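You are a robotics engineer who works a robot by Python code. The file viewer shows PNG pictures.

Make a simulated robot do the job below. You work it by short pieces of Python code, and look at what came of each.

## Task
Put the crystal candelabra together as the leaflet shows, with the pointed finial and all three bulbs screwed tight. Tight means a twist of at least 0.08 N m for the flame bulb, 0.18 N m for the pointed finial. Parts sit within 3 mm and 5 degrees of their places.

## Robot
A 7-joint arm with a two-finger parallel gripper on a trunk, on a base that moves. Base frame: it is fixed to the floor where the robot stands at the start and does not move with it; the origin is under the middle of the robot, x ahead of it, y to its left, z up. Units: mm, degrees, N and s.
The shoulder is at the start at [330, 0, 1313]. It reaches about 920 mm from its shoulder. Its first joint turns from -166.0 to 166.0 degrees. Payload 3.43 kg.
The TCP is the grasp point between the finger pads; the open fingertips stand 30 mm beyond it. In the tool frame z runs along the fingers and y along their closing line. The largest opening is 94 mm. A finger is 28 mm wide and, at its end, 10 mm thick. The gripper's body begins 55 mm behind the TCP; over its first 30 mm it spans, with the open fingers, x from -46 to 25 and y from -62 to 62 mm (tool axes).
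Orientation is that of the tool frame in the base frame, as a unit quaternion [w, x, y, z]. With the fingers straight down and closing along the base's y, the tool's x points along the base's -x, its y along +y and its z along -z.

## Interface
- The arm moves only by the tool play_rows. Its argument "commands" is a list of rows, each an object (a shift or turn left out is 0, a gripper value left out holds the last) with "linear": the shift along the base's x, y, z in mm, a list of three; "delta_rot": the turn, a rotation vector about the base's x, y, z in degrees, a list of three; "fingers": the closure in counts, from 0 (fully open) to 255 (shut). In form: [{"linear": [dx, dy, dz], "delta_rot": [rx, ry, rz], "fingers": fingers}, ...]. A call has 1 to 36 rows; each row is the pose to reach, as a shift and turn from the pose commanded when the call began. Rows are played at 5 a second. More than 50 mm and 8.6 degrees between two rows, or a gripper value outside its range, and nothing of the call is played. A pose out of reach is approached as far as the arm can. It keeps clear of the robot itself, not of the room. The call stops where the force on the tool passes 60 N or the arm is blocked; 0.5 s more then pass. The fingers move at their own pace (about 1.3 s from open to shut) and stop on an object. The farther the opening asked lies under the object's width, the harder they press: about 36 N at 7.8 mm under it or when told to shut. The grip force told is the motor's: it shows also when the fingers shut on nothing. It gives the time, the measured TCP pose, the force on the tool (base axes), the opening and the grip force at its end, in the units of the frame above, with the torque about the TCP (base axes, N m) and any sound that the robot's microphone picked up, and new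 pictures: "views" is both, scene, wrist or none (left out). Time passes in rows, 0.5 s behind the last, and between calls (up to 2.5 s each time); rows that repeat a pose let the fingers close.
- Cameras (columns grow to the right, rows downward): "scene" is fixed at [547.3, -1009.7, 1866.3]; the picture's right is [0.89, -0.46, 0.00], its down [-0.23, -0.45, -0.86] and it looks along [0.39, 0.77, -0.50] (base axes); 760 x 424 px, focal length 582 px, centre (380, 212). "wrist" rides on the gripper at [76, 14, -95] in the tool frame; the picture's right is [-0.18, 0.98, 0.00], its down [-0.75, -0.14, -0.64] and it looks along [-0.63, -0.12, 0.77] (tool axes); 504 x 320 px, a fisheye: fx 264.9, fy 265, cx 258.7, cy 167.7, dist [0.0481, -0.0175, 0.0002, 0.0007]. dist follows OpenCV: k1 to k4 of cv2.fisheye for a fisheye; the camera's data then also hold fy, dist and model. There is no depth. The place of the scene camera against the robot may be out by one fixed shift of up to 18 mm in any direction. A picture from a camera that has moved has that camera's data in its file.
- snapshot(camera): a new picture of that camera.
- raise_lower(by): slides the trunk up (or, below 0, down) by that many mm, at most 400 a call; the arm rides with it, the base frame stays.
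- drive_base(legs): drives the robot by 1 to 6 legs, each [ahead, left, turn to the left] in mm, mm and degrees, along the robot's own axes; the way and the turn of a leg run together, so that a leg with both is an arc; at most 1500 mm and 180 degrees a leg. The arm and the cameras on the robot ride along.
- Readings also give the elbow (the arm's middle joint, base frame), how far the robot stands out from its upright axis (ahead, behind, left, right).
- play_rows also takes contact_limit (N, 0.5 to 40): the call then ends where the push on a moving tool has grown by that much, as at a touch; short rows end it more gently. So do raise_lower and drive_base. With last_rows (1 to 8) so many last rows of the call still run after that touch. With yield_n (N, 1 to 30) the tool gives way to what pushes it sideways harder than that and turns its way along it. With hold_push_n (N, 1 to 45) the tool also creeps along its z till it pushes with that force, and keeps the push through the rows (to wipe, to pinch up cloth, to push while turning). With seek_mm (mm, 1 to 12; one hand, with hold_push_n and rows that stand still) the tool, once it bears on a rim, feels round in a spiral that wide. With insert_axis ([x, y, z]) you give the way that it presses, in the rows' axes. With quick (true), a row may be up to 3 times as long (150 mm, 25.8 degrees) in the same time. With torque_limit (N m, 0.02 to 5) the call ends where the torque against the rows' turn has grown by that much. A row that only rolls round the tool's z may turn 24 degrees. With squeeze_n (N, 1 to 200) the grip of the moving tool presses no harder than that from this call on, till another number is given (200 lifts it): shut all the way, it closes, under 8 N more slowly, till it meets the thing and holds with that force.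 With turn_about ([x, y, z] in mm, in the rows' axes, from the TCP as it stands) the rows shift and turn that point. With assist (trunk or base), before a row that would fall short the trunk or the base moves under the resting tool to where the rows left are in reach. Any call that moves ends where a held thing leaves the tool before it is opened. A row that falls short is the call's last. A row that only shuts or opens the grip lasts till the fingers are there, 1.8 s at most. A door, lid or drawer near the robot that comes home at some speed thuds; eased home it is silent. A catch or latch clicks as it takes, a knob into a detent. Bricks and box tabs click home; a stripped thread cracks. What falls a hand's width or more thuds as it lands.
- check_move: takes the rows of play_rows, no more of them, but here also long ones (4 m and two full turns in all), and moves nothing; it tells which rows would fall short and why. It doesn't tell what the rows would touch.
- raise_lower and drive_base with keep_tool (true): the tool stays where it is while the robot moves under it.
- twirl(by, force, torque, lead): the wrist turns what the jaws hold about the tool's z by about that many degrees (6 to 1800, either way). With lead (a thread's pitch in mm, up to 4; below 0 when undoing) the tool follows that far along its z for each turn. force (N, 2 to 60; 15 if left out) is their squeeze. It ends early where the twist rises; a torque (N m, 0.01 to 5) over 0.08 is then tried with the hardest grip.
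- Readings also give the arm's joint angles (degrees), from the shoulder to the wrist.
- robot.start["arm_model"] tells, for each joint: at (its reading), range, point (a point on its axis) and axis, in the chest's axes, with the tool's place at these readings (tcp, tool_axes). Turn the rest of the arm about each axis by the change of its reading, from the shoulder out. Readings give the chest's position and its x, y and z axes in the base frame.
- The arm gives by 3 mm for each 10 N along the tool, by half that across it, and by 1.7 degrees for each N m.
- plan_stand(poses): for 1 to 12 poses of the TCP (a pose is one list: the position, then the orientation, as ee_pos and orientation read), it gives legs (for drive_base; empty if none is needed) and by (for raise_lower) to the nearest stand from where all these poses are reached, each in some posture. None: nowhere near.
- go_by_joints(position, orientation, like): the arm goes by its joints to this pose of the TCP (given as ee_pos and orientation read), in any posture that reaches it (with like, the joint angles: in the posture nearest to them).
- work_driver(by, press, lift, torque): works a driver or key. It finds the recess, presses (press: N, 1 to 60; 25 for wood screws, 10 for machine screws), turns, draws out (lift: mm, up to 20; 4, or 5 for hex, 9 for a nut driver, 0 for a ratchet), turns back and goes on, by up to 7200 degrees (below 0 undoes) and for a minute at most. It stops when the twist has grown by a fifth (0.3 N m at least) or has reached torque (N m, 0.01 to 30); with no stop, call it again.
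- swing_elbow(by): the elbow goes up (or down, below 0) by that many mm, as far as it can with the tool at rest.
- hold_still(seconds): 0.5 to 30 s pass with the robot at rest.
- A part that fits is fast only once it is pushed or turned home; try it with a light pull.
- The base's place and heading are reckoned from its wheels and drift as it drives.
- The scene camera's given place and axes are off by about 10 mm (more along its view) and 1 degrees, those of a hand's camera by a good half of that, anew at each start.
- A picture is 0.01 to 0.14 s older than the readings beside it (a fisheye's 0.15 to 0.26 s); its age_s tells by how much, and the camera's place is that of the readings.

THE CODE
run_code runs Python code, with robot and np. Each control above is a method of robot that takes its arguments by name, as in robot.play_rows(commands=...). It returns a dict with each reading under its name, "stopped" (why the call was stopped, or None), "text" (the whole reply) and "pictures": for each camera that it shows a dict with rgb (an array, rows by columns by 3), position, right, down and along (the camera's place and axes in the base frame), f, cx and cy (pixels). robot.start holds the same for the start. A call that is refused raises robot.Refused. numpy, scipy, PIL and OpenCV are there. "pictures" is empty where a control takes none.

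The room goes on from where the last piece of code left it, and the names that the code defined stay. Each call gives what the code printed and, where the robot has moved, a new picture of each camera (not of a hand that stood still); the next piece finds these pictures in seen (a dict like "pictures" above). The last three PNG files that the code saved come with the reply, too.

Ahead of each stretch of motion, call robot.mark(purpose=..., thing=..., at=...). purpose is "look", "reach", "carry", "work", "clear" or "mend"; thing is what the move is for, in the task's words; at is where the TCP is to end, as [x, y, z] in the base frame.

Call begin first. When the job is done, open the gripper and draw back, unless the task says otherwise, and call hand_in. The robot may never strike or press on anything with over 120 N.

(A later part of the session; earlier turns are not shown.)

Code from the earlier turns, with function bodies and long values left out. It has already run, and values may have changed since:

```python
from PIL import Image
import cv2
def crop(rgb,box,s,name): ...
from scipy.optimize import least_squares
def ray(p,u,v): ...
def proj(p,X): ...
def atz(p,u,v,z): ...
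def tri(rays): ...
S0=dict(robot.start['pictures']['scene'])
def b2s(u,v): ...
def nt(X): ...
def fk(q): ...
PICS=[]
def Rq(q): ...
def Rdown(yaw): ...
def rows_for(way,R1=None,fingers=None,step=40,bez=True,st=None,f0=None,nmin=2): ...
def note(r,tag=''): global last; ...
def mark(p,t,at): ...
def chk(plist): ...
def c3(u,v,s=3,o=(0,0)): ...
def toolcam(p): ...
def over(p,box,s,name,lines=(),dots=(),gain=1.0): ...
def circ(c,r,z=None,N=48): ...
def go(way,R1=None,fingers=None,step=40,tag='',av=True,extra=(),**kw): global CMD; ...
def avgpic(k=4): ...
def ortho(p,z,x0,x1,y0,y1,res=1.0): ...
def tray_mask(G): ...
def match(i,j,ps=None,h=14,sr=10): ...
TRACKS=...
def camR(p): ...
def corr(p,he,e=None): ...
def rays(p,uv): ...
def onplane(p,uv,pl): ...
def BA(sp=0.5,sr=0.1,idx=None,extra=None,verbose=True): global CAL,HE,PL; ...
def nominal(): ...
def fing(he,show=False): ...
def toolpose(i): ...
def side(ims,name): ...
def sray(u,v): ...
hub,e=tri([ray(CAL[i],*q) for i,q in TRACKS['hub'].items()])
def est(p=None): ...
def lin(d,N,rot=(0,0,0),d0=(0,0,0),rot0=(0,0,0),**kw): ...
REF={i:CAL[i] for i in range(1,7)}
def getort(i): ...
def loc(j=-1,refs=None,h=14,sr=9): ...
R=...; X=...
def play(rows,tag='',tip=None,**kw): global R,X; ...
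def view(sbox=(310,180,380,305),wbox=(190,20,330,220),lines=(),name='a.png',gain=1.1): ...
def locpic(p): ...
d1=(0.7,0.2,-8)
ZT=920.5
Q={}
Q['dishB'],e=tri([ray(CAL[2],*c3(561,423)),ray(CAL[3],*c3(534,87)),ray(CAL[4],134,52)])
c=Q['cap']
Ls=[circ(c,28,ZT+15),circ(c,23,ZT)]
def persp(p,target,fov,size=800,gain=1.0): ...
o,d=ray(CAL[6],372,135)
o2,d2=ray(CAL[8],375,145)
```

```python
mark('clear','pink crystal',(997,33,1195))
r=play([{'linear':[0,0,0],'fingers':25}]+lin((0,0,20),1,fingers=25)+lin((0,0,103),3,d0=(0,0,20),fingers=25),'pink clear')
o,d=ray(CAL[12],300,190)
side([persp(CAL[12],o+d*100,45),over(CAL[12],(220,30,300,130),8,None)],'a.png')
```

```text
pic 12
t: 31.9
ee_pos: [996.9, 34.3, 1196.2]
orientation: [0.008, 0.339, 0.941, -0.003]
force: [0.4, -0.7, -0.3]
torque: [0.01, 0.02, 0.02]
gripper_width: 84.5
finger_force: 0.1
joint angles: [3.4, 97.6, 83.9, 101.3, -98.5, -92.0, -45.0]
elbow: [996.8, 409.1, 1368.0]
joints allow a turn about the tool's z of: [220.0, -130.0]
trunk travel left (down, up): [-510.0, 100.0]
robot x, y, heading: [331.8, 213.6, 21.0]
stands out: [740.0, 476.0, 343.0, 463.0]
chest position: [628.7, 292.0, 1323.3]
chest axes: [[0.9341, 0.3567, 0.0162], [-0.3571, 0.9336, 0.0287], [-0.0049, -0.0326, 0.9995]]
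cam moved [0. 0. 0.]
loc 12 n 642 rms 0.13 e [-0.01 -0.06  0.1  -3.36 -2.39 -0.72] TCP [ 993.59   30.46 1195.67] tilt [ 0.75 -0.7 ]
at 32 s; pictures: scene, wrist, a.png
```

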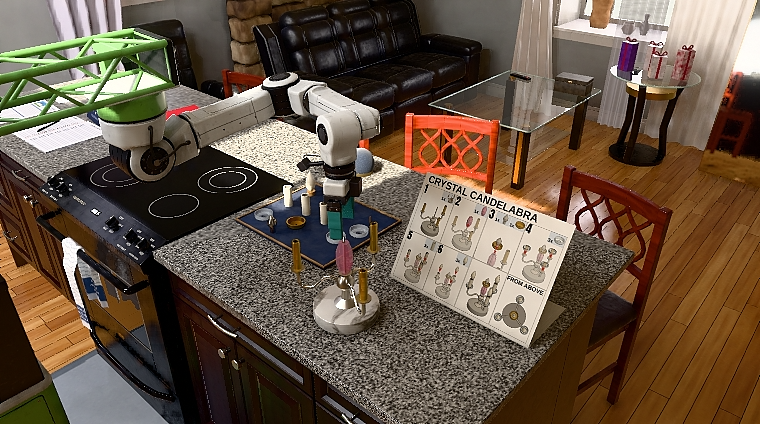

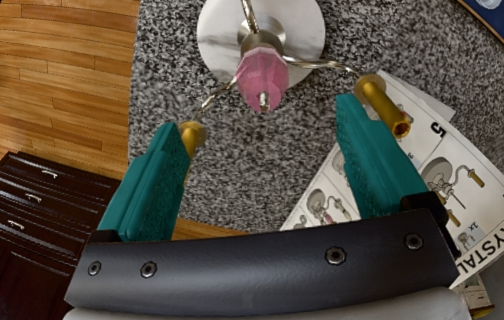

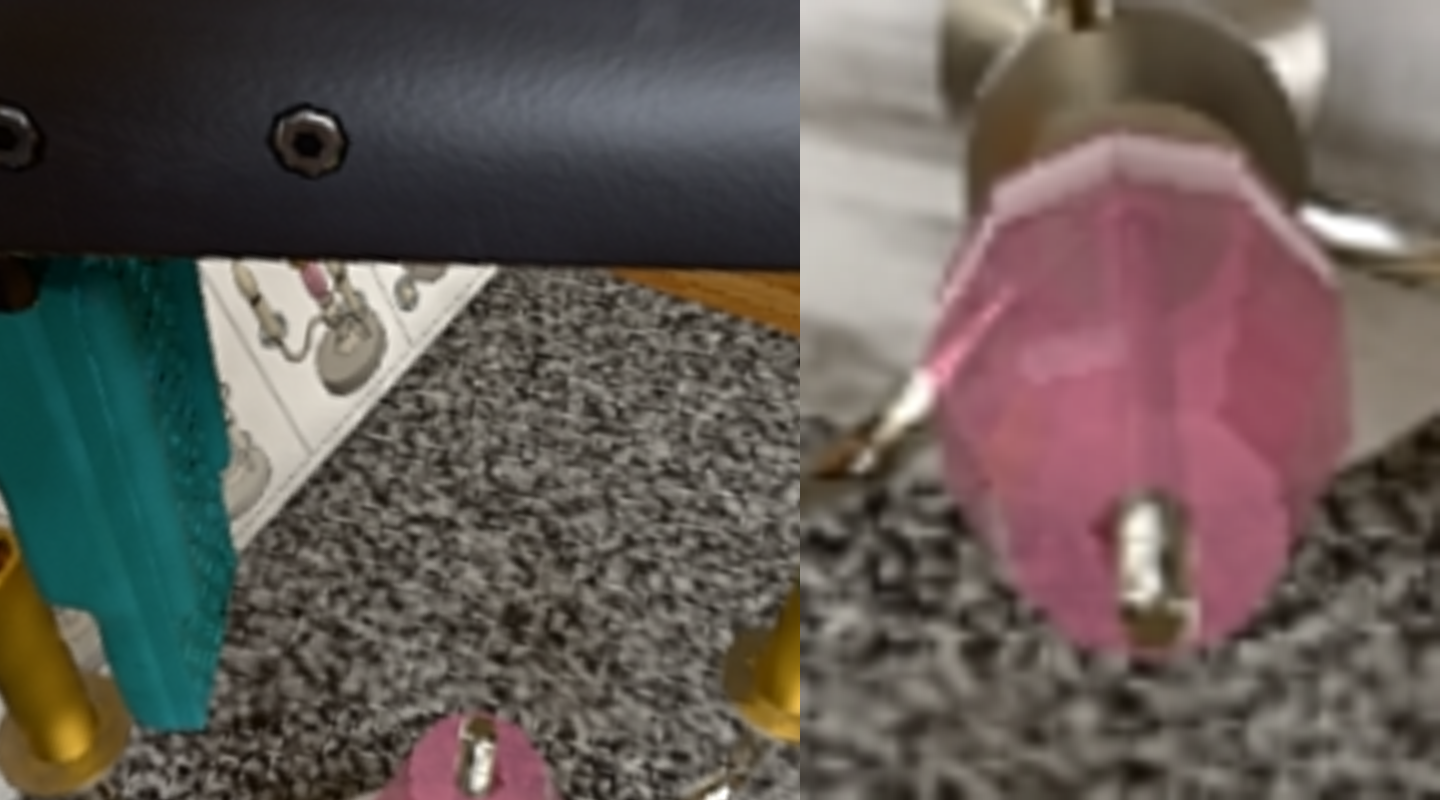

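```python
REF[12]=CAL[12];REF[11]=CAL[11]
ims=[]
A2g=np.array([1099,87,1118.])
for j in (6,8,10,11):
    u,v=proj(CAL[j],A2g).round().astype(int);print(j,u-25,v-25)
    ims.append(over(CAL[j],(u-25,v-25,u+25,v+25),8,None,[circ(A2g,8)]))
side(ims,'a.png')
ims=[]
for j,g in ((5,(901,97,1118)),(5,(991,-81,1118))):
    u,v=proj(CAL[j],g).round().astype(int);print(j,u-25,v-25)
    ims.append(over(CAL[j],(u-25,v-25,u+25,v+25),8,None,[circ(g,8)]))
side(ims,'b.png')
over(S0,(225,165,410,285),8,'c.png')
```

```text
6 353 81
8 370 101
10 399 140
11 436 202
5 35 6
5 61 161
at 32 s; pictures: a.png, b.png, c.png
```

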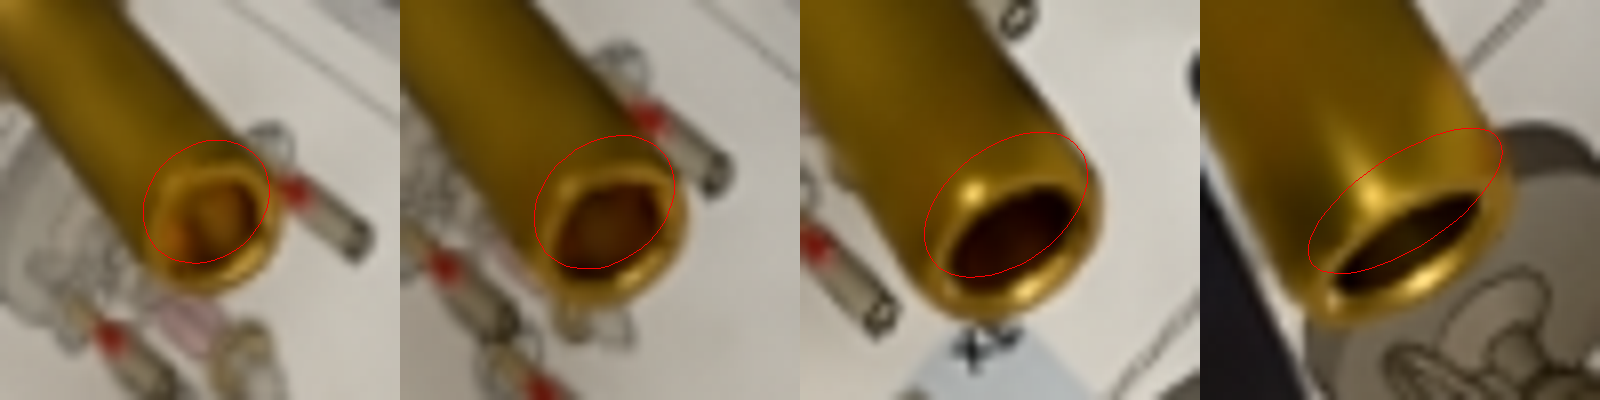

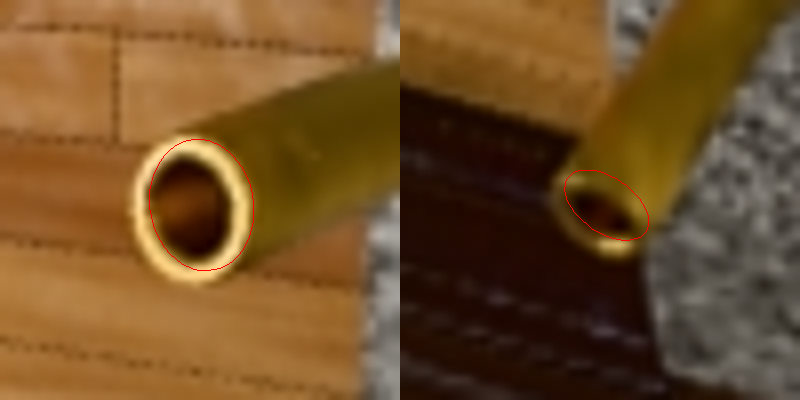

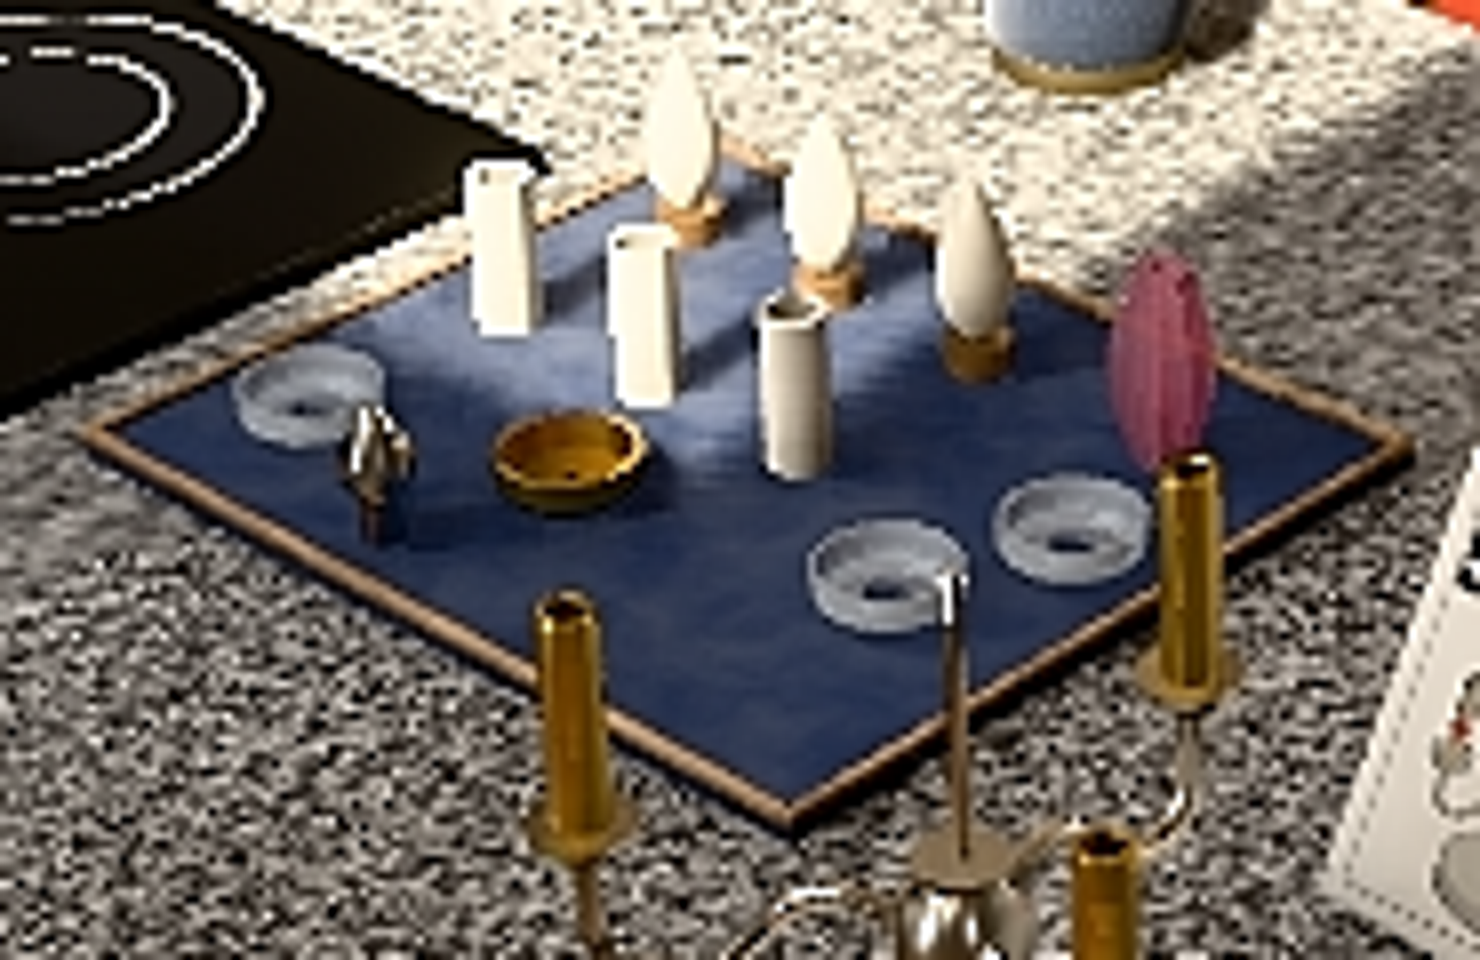

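```python
A2,e=tri([ray(CAL[6],*c3(215,226,8,(353,81))),ray(CAL[8],*c3(209,232,8,(370,101))),ray(CAL[10],*c3(211,239,8,(399,140))),ray(CAL[11],*c3(207,243,8,(436,202)))]);print(A2,e)
A1=atz(CAL[5],*c3(190,209,8,(35,6)),A2[2]);A3=atz(CAL[5],*c3(197,216,8,(61,161)),A2[2])
print(A1,A3,(A1+A2+A3)/3,[np.linalg.norm((a-hub)[:2]) for a in (A1,A2,A3)],[np.degrees(np.arctan2(*(a-hub)[1::-1])) for a in (A1,A2,A3)])
print('rod top',atz(CAL[12],*c3(1158-800,620,8,(220,30)),1141))
def s8(u,v): return c3(u,v,8,(225,165))
Q['b1']=atz(CAL[2],*c3(1413,355),Q['b3'][2]);print(Q['b1'])
SP=[(A1,s8(563,607)),(A2,s8(1189,466)),(A3,s8(1105,845)),(hub,s8(963,857)),(Q['s3'],s8(790,306)),(Q['s2'],s8(640,238)),(Q['s1'],s8(497,173)),(Q['b3'],s8(971,175)),(np.array([997.5,33.5,1141]),s8(951,575))]
def scam(e):
    return corr(S0,np.zeros(6),e)
s=least_squares(lambda e:np.r_[((proj(scam(e),np.array([a for a,b in SP]))-np.array([b for a,b in SP]))/0.3).ravel(),e[:3]/1,e[3:]/15],np.zeros(6));SC=scam(s.x);print(s.x,s.fun[:-6]*0.3)
def go(way,R1=None,fingers=None,step=40,tag='',tip=None,extra=(),pre=(),**kw):
    st={'ee_pos':X,'orientation':np.roll(R.as_quat(),1)}
    rows=list(pre)+rows_for(way,R1,fingers,step,st=st)
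    for e in extra: rows.append(dict(rows[-1],**e))
    c_=robot.check_move(commands=rows)['text']
    if not c_.startswith('every'): print(c_);return None
    r=play(rows,tag,tip,**kw);print('target err',X-np.array(way[-1]));return r
Q['cap']=np.array([1027.7,475.5,936])
mark('reach','brass cap',(1027.7,475.5,953))
r=go([(1000,140,1195),(1027.7,475.5,1110),(1027.7,475.5,995)],Rdown(0),fingers=25,tag='cap pre')
c=Q['cap'];view((260,150,340,245),(150,20,370,200),[circ(c,30)],gain=1.3)
```

```text
[1100.9    85.67 1119.73] [0.2956825404173429, 0.19472352672628698, 0.12000207668037859, 0.08959247774861803]
[ 900.68   96.88 1119.73] [ 990.34  -82.52 1119.73] [ 997.31   33.34 1119.73] [np.float64(115.78002983725625), np.float64(116.05131129987807), np.float64(115.95664214535256)] [np.float64(146.6406148675055), np.float64(26.872967068201262), np.float64(-93.48148230848405)]
rod top [ 997.41   33.61 1141.  ]
[1144.21  649.99 1010.57]
[  0.23  -0.35  -0.08  -0.97 -12.28  -3.  ] [ 0.27  0.18  0.06  0.2  -0.12  0.02 -0.24  0.31 -0.03  0.09  0.09  0.19
 -0.09 -0.02 -0.01 -0.4   0.07 -0.59]
pic 13
t: 37.1
ee_pos: [1030.7, 481.8, 995.5]
orientation: [-0.001, 0.001, 1.0, 0.001]
force: [0.8, -0.4, -0.1]
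torque: [0.0, 0.01, -0.02]
gripper_width: 84.5
finger_force: 0.1
joint angles: [-56.9, 73.9, 95.8, 99.8, -74.9, -86.9, -23.1]
elbow: [748.7, 674.6, 1211.1]
joints allow a turn about the tool's z of: [180.0, -150.0]
trunk travel left (down, up): [-510.0, 100.0]
robot x, y, heading: [331.8, 213.6, 21.0]
stands out: [844.0, 476.0, 343.0, 324.0]
chest position: [628.5, 292.1, 1323.2]
chest axes: [[0.9341, 0.3567, 0.0163], [-0.357, 0.9337, 0.0285], [-0.0051, -0.0325, 0.9995]]
cam moved [0. 0. 0.]
loc 13 n 3 rms 0.00 e [0. 0. 0. 0. 0. 0.] TCP [1030.38  481.07  994.47] tilt [-0.15  0.09]
target err [ 2.68  5.57 -0.53]
at 37 s; pictures: scene, wrist, a.png
```

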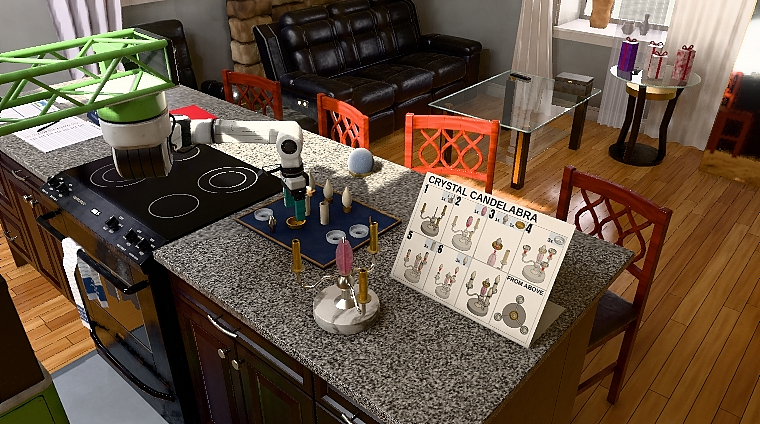

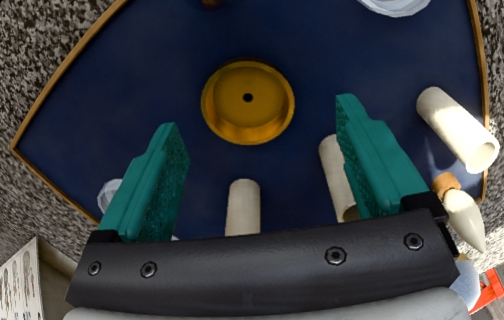

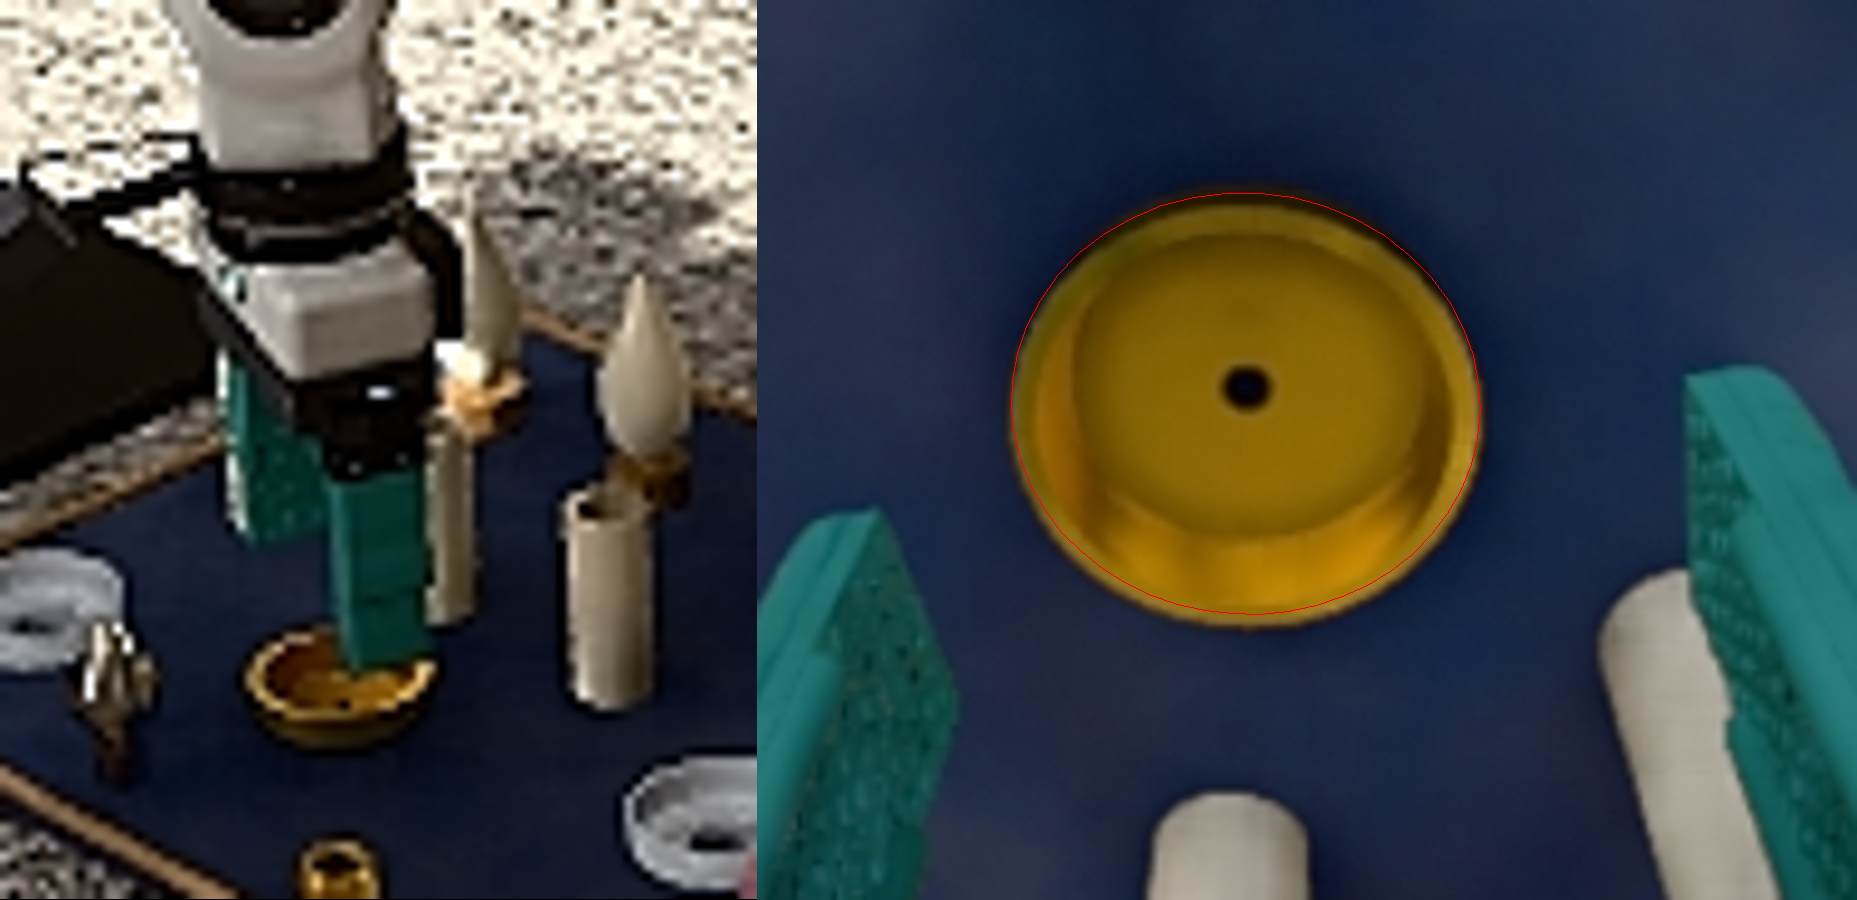

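```python
c=atz(CAL[13],*c3(1246-757,415,5,(150,20)),936);h_=atz(CAL[13],*c3(1246-757,387,5,(150,20)),925);print(c,h_)
print(tri([ray(CAL[13],*c3(1246-757,387,5,(150,20))),ray(SC,*s8(571,474))]),tri([ray(CAL[13],*c3(1246-757,415,5,(150,20))),ray(SC,*s8(570,451))]))
tg=np.array([1029,475.4,954])
r=go([tg+[0,0,22],tg],None,fingers=25,step=14,tag='cap grip',extra=[{'fingers':255}],squeeze_n=20)
view((260,150,340,245),(150,40,370,220),gain=1.3)
```

```text
[1026.96  475.8   936.  ] [1027.97  475.22  925.  ]
(array([1027.04,  475.56,  927.97]), [0.35105280963169255, 0.3510528096319124]) (array([1027.05,  475.96,  937.82]), [0.8539292487201886, 0.8539292487201171])
pic 14
t: 41.6
ee_pos: [1028.7, 473.2, 956.7]
orientation: [-0.001, 0.0, 1.0, 0.0]
force: [-0.8, 0.2, 0.9]
torque: [-0.01, 0.05, -0.03]
gripper_width: 0.0
finger_force: 19.7
joint angles: [-56.6, 70.4, 98.5, 98.3, -71.2, -84.5, -23.1]
elbow: [746.4, 666.5, 1184.7]
joints allow a turn about the tool's z of: [190.0, -160.0]
trunk travel left (down, up): [-510.0, 100.0]
robot x, y, heading: [331.8, 213.6, 21.0]
stands out: [841.0, 476.0, 343.0, 324.0]
chest position: [628.4, 292.1, 1323.2]
chest axes: [[0.9341, 0.3567, 0.0164], [-0.3571, 0.9336, 0.0285], [-0.0051, -0.0325, 0.9995]]
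cam moved [0. 0. 0.]
loc 14 n 0 rms 0.00 e [0. 0. 0. 0. 0. 0.] TCP [1030.05  473.26  956.3 ] tilt [-0.24 -0.08]
target err [ 1.05 -2.14  2.3 ]
at 42 s; pictures: scene, wrist, a.png
```

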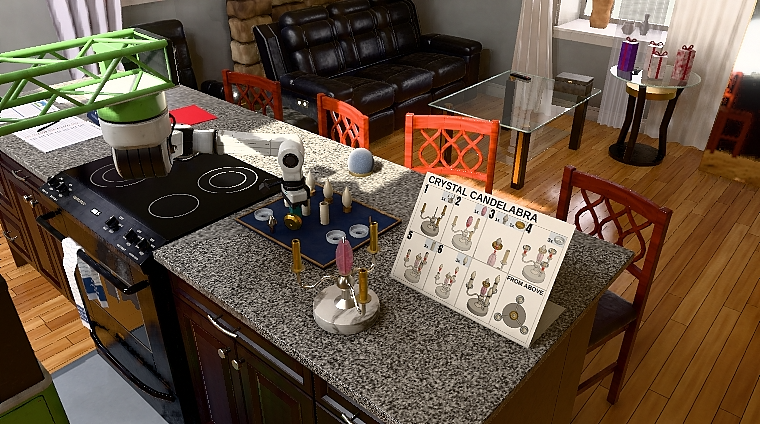

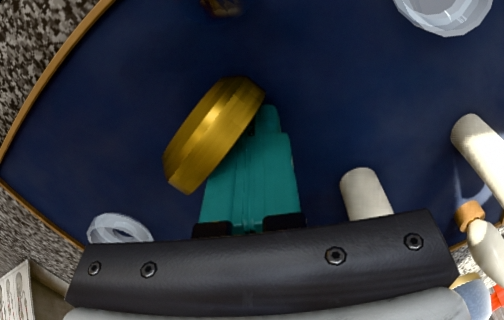

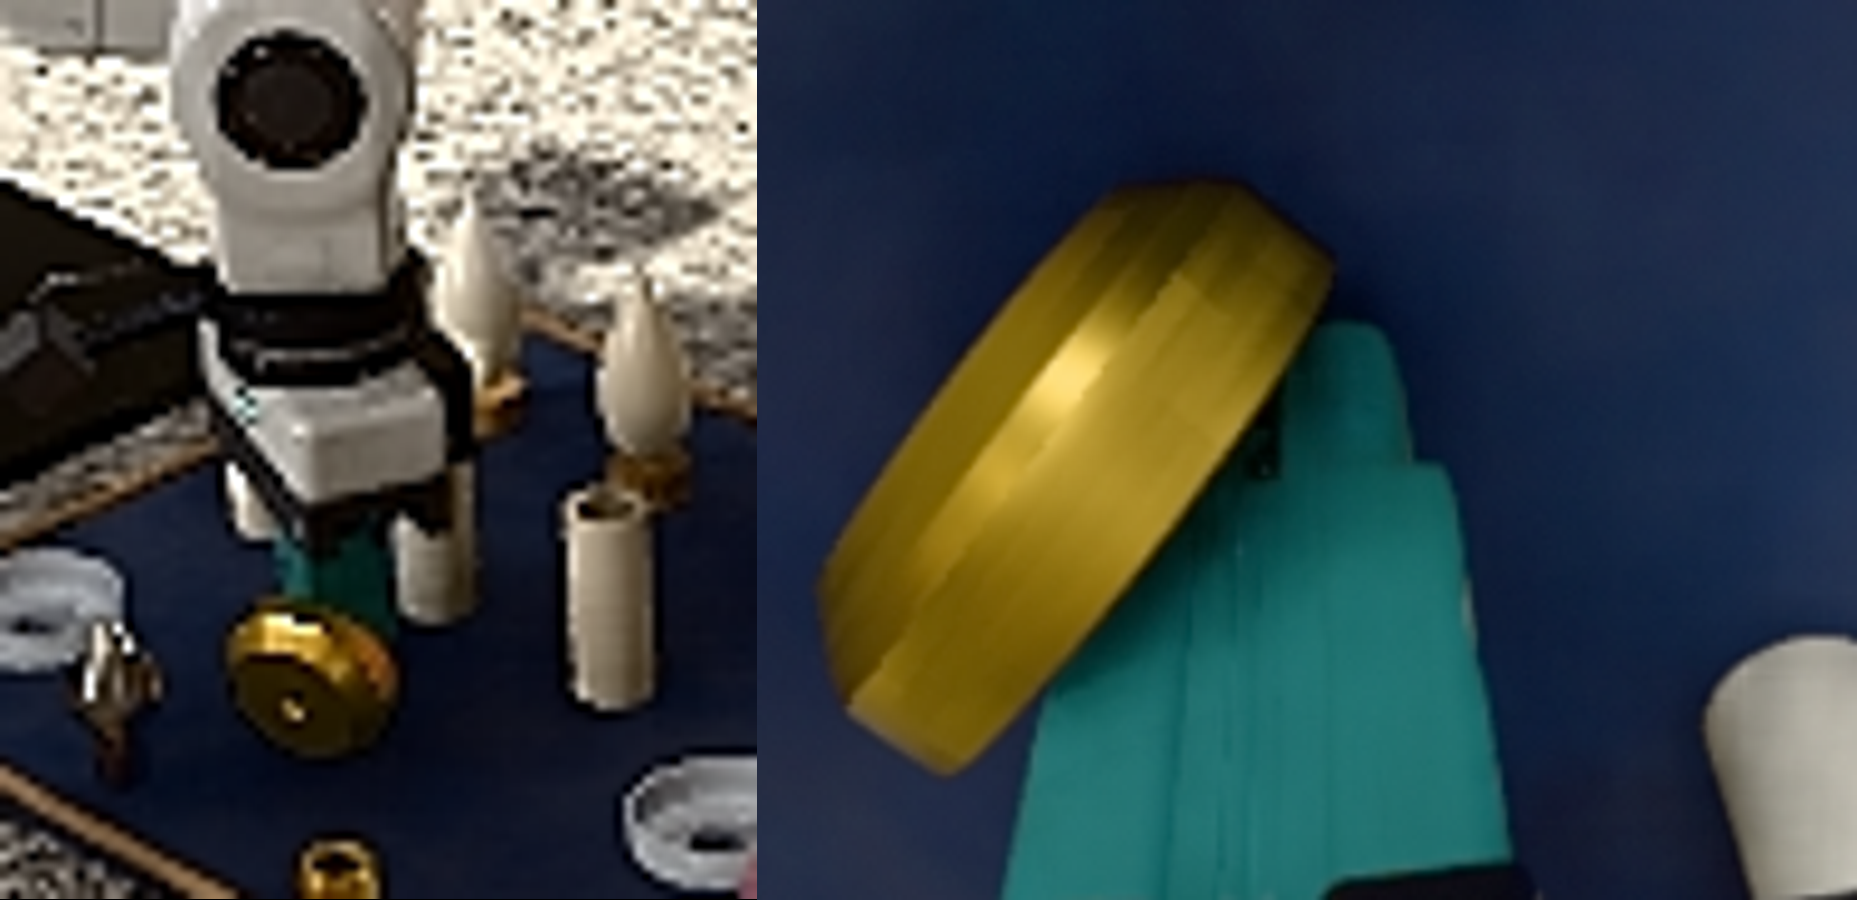

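```python
def snap(tag=''):
    s=robot.snapshot(camera='wrist')
    PICS.append(dict(s['pictures']['wrist'],ee=PICS[-1]['ee'],q=PICS[-1]['q'],tag=tag,w=PICS[-1]['w']));avgpic();print('pic',len(PICS)-1)
    global X,R
    X,R=loc()
snap('after pop')
view((260,170,330,245),(120,0,370,240),gain=1.4)
```

```text
cam moved [0. 0. 0.]
pic 15
loc 15 n 0 rms 0.00 e [0. 0. 0. 0. 0. 0.] TCP [1030.05  473.26  956.3 ] tilt [-0.24 -0.08]
at 42 s; pictures: a.png
```

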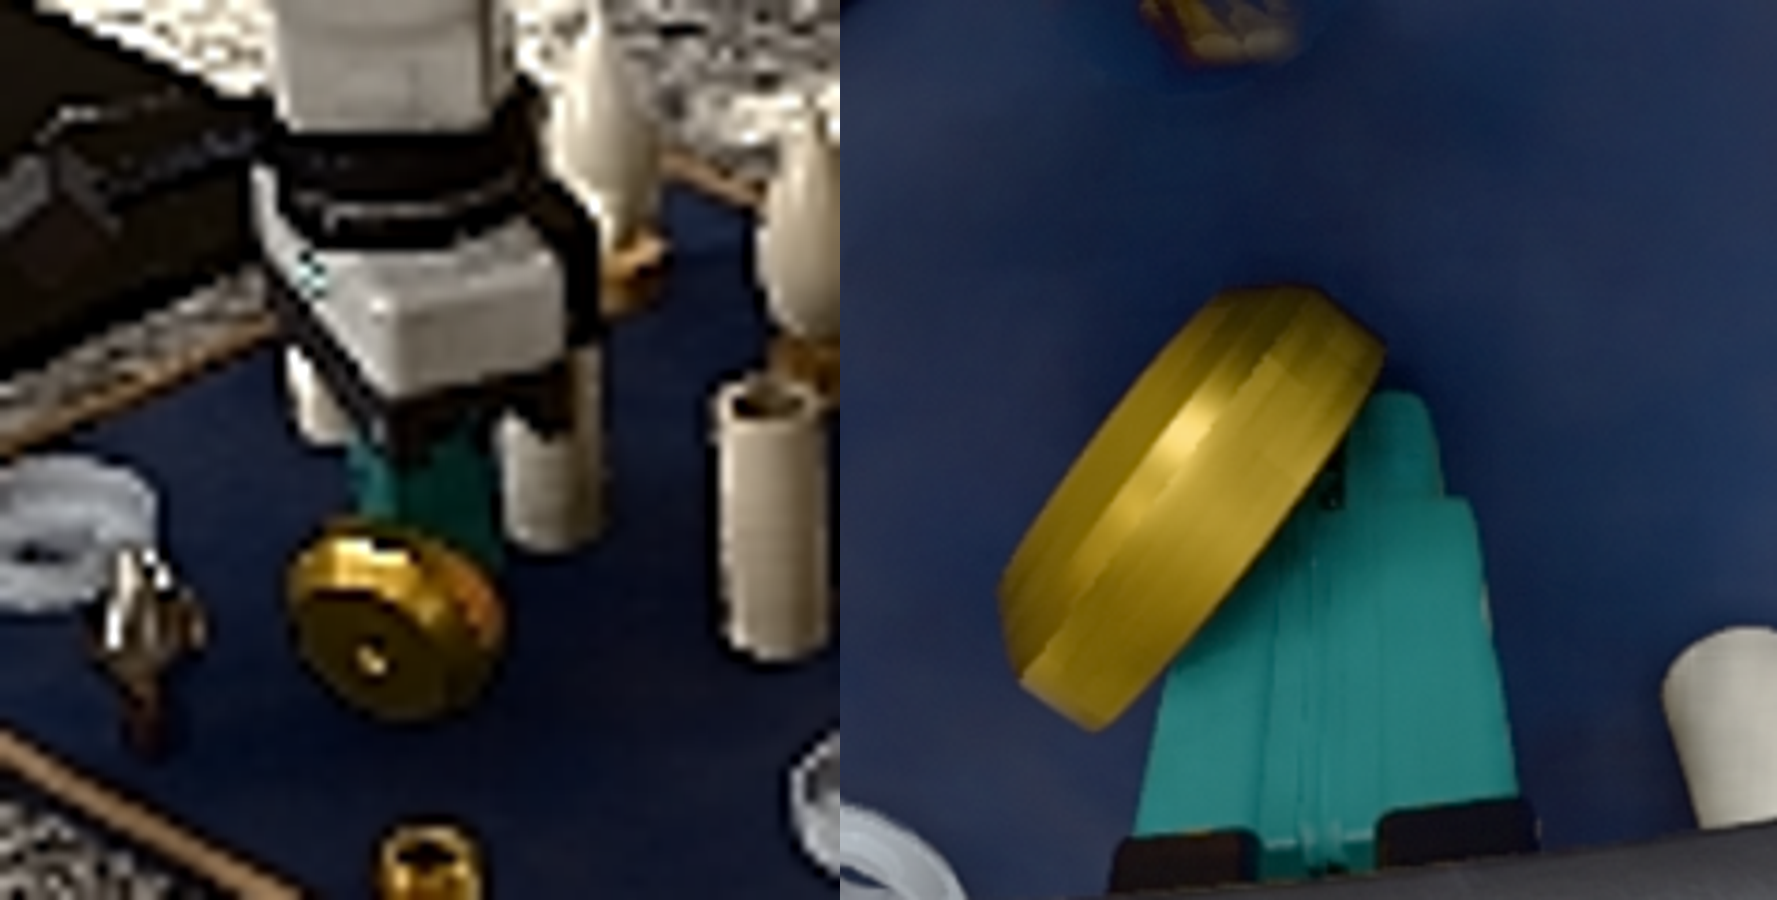

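```python
def sc(j): return dict(SC,rgb=PICS[j]['scene']['rgb'])
def fingerlines(X,R,w):
    L=[]
    for sg in (-1,1):
        y=sg*w/2;y2=y+sg*10
        L.append([(14,y,30),(14,y2,30),(-14,y2,30),(-14,y,30),(14,y,30)]);L.append([(14,y,30),(14,y,0),(-14,y,0),(-14,y,30)])
    return [X+R.apply(np.array(l,float)) for l in L]
def ring(c,ax,r,N=60):
    ax=ax/np.linalg.norm(ax);u=np.cross(ax,[0.1,0.2,1]);u/=np.linalg.norm(u);v=np.cross(ax,u);a=np.linspace(0,2*np.pi,N+1)
    return c+r*(np.outer(np.cos(a),u)+np.outer(np.sin(a),v))
def capmodel(x):
    c=x[:3];az,el=np.radians(x[3:5]);ax=np.array([np.cos(az)*np.cos(el),np.sin(az)*np.cos(el),np.sin(el)])
    return [ring(c,ax,x[5]),ring(c-ax*x[6],ax,x[9]),ring(c-ax*x[7],ax,x[8])],ax
def sild(p,rings,pts):
    h=cv2.convexHull((proj(p,np.vstack(rings))).astype(np.float32))
    return np.array([cv2.pointPolygonTest(h,(float(u),float(v)),True) for u,v in pts])
wp=[c3(u-757,v,5,(150,40)) for u,v in [(818,600),(826,655),(850,710),(900,750),(945,775),(1040,700),(1150,575),(1270,410),(1335,270),(1290,222),(1230,180),(1170,181),(1115,189),(1020,285),(930,415),(850,530)]]
sp_=[c3(u,v,12,(260,170)) for u,v in [(285,590),(300,545),(350,522),(420,535),(485,570),(508,620),(490,685),(420,722),(350,705),(300,650)]]
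def f(x):
    rg,ax=capmodel(x)
    return np.r_[sild(CAL[14],rg,wp)/0.5,sild(SC,rg,sp_)/0.5,(proj(SC,x[:3]-ax*x[7])-c3(370,655,12,(260,170)))/0.5,(x[5]-30.2)/0.5]
s=least_squares(f,[1012,468,950,55,0,30,11,19,24,30],diff_step=None,x_scale=1,jac=lambda x:np.array([(f(x+0.1*e)-f(x-0.1*e))/0.2 for e in np.eye(10)]).T);print(s.x,s.fun)
rg,ax=capmodel(s.x);print('lowest',[r_[np.argmin(r_[:,2])] for r_ in rg]);capx=s.x
X13,R13=toolpose(13)
side([over(sc(13),(270,190,320,240),12,None,fingerlines(X13,R13,84.5),gain=1.4),over(sc(14),(270,190,320,240),12,None,rg,gain=1.4),over(CAL[14],(150,60,310,210),4,None,rg+fingerlines(X,R,0),gain=1.4)],'a.png')
side([over(CAL[14],(220,90,310,200),8,None,gain=1.8),over(CAL[1],(110,115,200,225),8,None,gain=1.5)],'b.png')
```

```text
[1009.89  454.15  951.38   29.22  -10.72   30.01   -0.21    1.28   26.51
   30.88] [-6.15 -0.47  5.39  3.51 -8.47  0.86  6.05  0.68 -9.83  5.52  4.64  0.05
 -6.69  0.33  5.4  -1.84 -3.05 -2.38  1.2   1.58 -2.98 -3.8  -0.86  3.65
  0.92 -1.82  3.5  -4.39 -0.38]
lowest [array([1005.29,  450.94,  921.9 ]), array([1005.33,  450.95,  921.01]), array([1004.72,  450.7 ,  925.57])]
at 42 s; pictures: a.png, b.png
```

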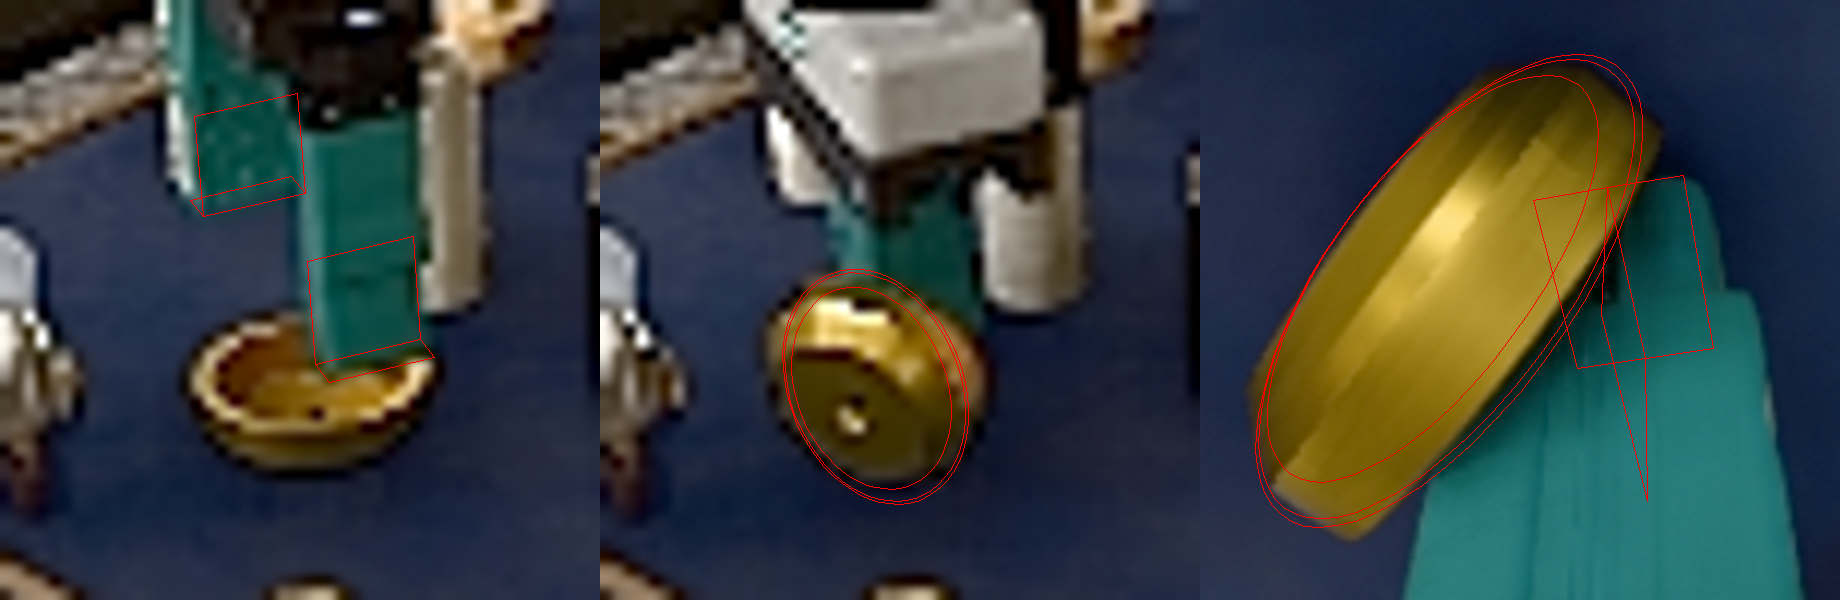

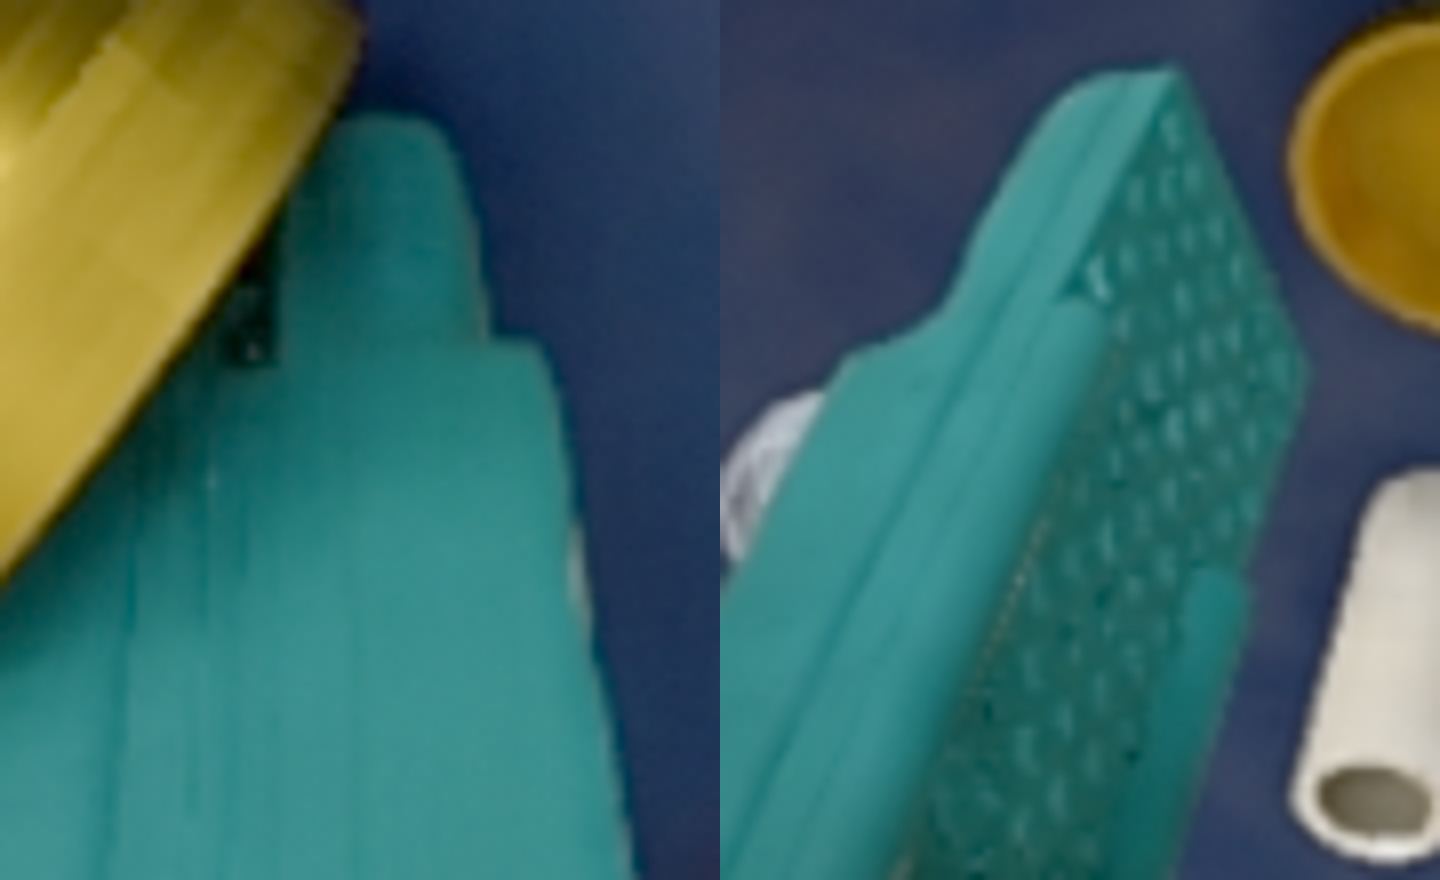

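```python
mid=[c3(u-757,v,5,(150,40)) for u,v in [(880,668),(960,535),(1060,410),(1170,285)]]
def curved(p,rg,pts):
    uv=proj(p,rg);return np.array([np.min(np.linalg.norm(uv-q,axis=1)) for q in pts])
def f(x):
    rg,ax=capmodel(x)
    return np.r_[sild(CAL[14],rg,wp)/0.5,sild(SC,rg,sp_)/0.7,sild(CAL[14],[rg[1]],mid)/0.7,(proj(SC,x[:3]-ax*x[7])-c3(370,655,12,(260,170)))/0.7,(x[5:]-[30.2,11.5,19,24,30.2])/[0.5,1,1,1,0.5]]
best=None
for az in (30,50):
  for el in (-20,0):
    s=least_squares(f,[1018,464,950,az,el,30,11.5,19,24,30],jac=lambda x:np.array([(f(x+0.1*e)-f(x-0.1*e))/0.2 for e in np.eye(10)]).T);print(s.x,s.cost)
    if best is None or s.cost<best.cost: best=s
s=best;capx=s.x
rg,ax=capmodel(s.x);print('lowest',[r_[np.argmin(r_[:,2])] for r_ in rg],'top',[r_[np.argmax(r_[:,2])] for r_ in rg])
side([over(sc(14),(270,190,320,240),14,None,rg,gain=1.4),over(CAL[14],(150,60,310,210),4.7,None,rg,gain=1.4)],'a.png')
print(np.round(rg[0][::4]-X,1))
print('finial',tri([ray(CAL[1],*c3(170,165,8,(170,60))),ray(SC,*c3(380,420,18,(250,200)))]))
```

```text
[1019.87  461.83  952.39   42.71   11.59   28.71   11.66   19.4    23.83
   29.63] 29.03024586188974
[1019.22  460.85  951.66   40.76    9.54   28.95   11.04   19.22   22.76
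   29.6 ] 24.898947140227317
[1019.1   460.81  951.63   40.86    9.35   29.09   10.94   19.13   22.75
   29.54] 24.837354819655104
[1018.95  460.74  951.7    40.66    9.     28.93    9.99   19.11   22.74
   29.93] 28.30962201562882
lowest [array([1022.39,  464.22,  922.94]), array([1014.28,  457.22,  920.72]), array([1007.4 ,  451.13,  926.08])] top [array([1015.81,  457.39,  980.33]), array([1007.6 ,  450.28,  979.  ]), array([1002.25,  445.79,  970.98])]
[[  7.7 -34.6  -2.1]
 [  8.2 -32.3 -13.9]
 [  5.4 -26.5 -24.2]
 [ -0.2 -18.3 -31.1]
 [ -7.7  -9.  -33.4]
 [-15.7  -0.4 -30.7]
 [-22.9   6.1 -23.6]
 [-28.1   9.5 -13.1]
 [-30.3   9.   -1.2]
 [-29.1   4.8  10.1]
 [-24.8  -2.3  18.8]
 [-18.1 -11.2  23.5]
 [-10.2 -20.4  23.3]
 [ -2.4 -28.1  18.3]
 [  3.9 -33.2   9.3]
 [  7.7 -34.6  -2.1]]
finial (array([946.57, 473.31, 953.93]), [1.0929816938066785, 1.0929816938067287])
at 42 s; pictures: a.png
```

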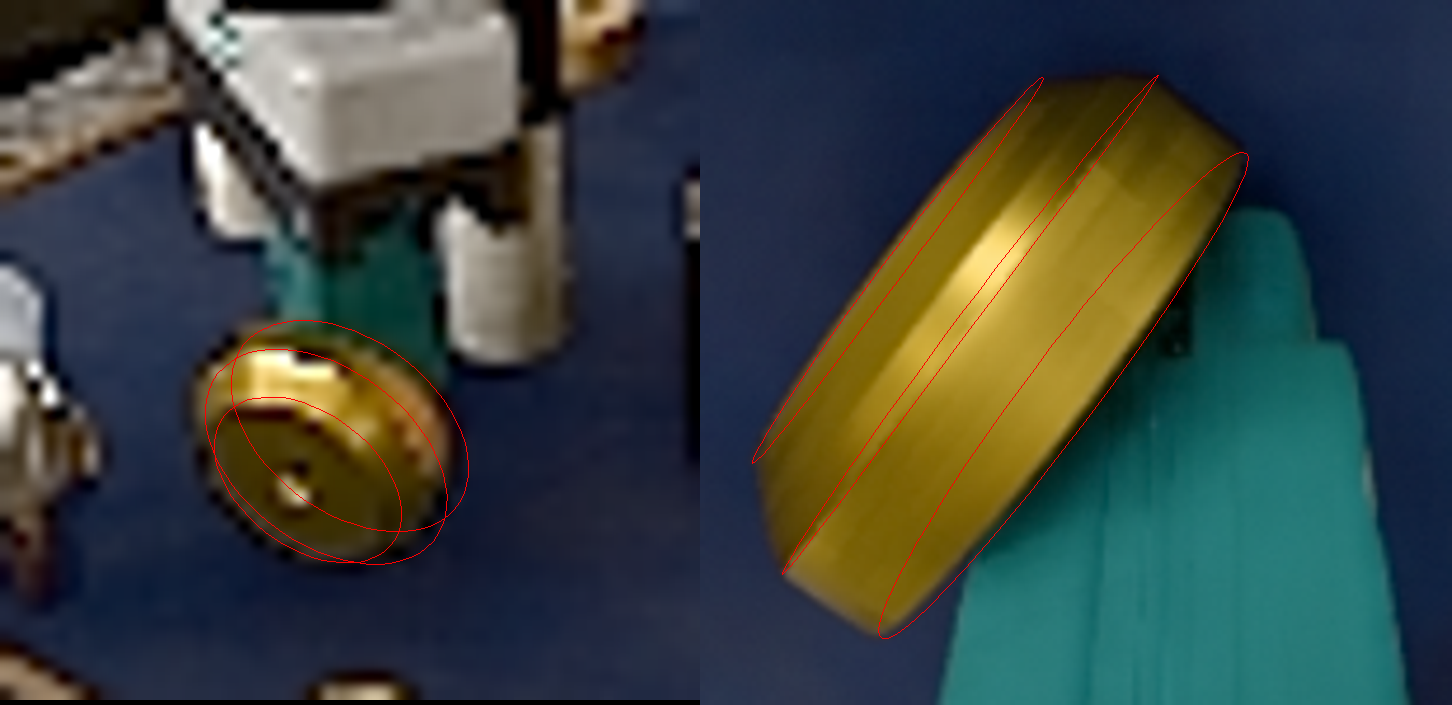

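```python
dv=np.array([-0.74,-0.67,0])
mark('mend','brass cap',X+dv*13+[0,0,40])
a_=dv*3+[0,0,16];b_=dv*13+[0,0,34];c_=dv*15+[0,0,44]
r=play(lin(a_,7)+lin(b_,5,d0=a_)+lin(c_,2,d0=b_),'cap topple',contact_limit=6)
view((260,170,330,245),(100,0,350,240),gain=1.4)
```

```text
pic 16
t: 44.9
ee_pos: [1018.9, 464.4, 1000.8]
orientation: [0.0, 0.0, 1.0, 0.001]
force: [-0.5, -0.6, 0.1]
torque: [0.02, -0.02, 0.02]
gripper_width: 0.0
finger_force: 19.9
joint angles: [-57.3, 73.8, 95.8, 103.8, -74.7, -87.9, -26.6]
elbow: [743.2, 675.5, 1205.2]
joints allow a turn about the tool's z of: [160.0, -150.0]
trunk travel left (down, up): [-510.0, 100.0]
robot x, y, heading: [331.8, 213.6, 21.0]
stands out: [829.0, 476.0, 343.0, 324.0]
chest position: [628.4, 292.2, 1322.1]
chest axes: [[0.9341, 0.3567, 0.0163], [-0.357, 0.9337, 0.0286], [-0.005, -0.0325, 0.9995]]
cam moved [0. 0. 0.]
loc 16 n 11 rms 0.06 e [ 0.09  0.01 -0.05 -1.31  1.55 -1.03] TCP [1017.77  464.68  998.7 ] tilt [-0.03  0.1 ]
at 45 s; pictures: scene, wrist, a.png
```

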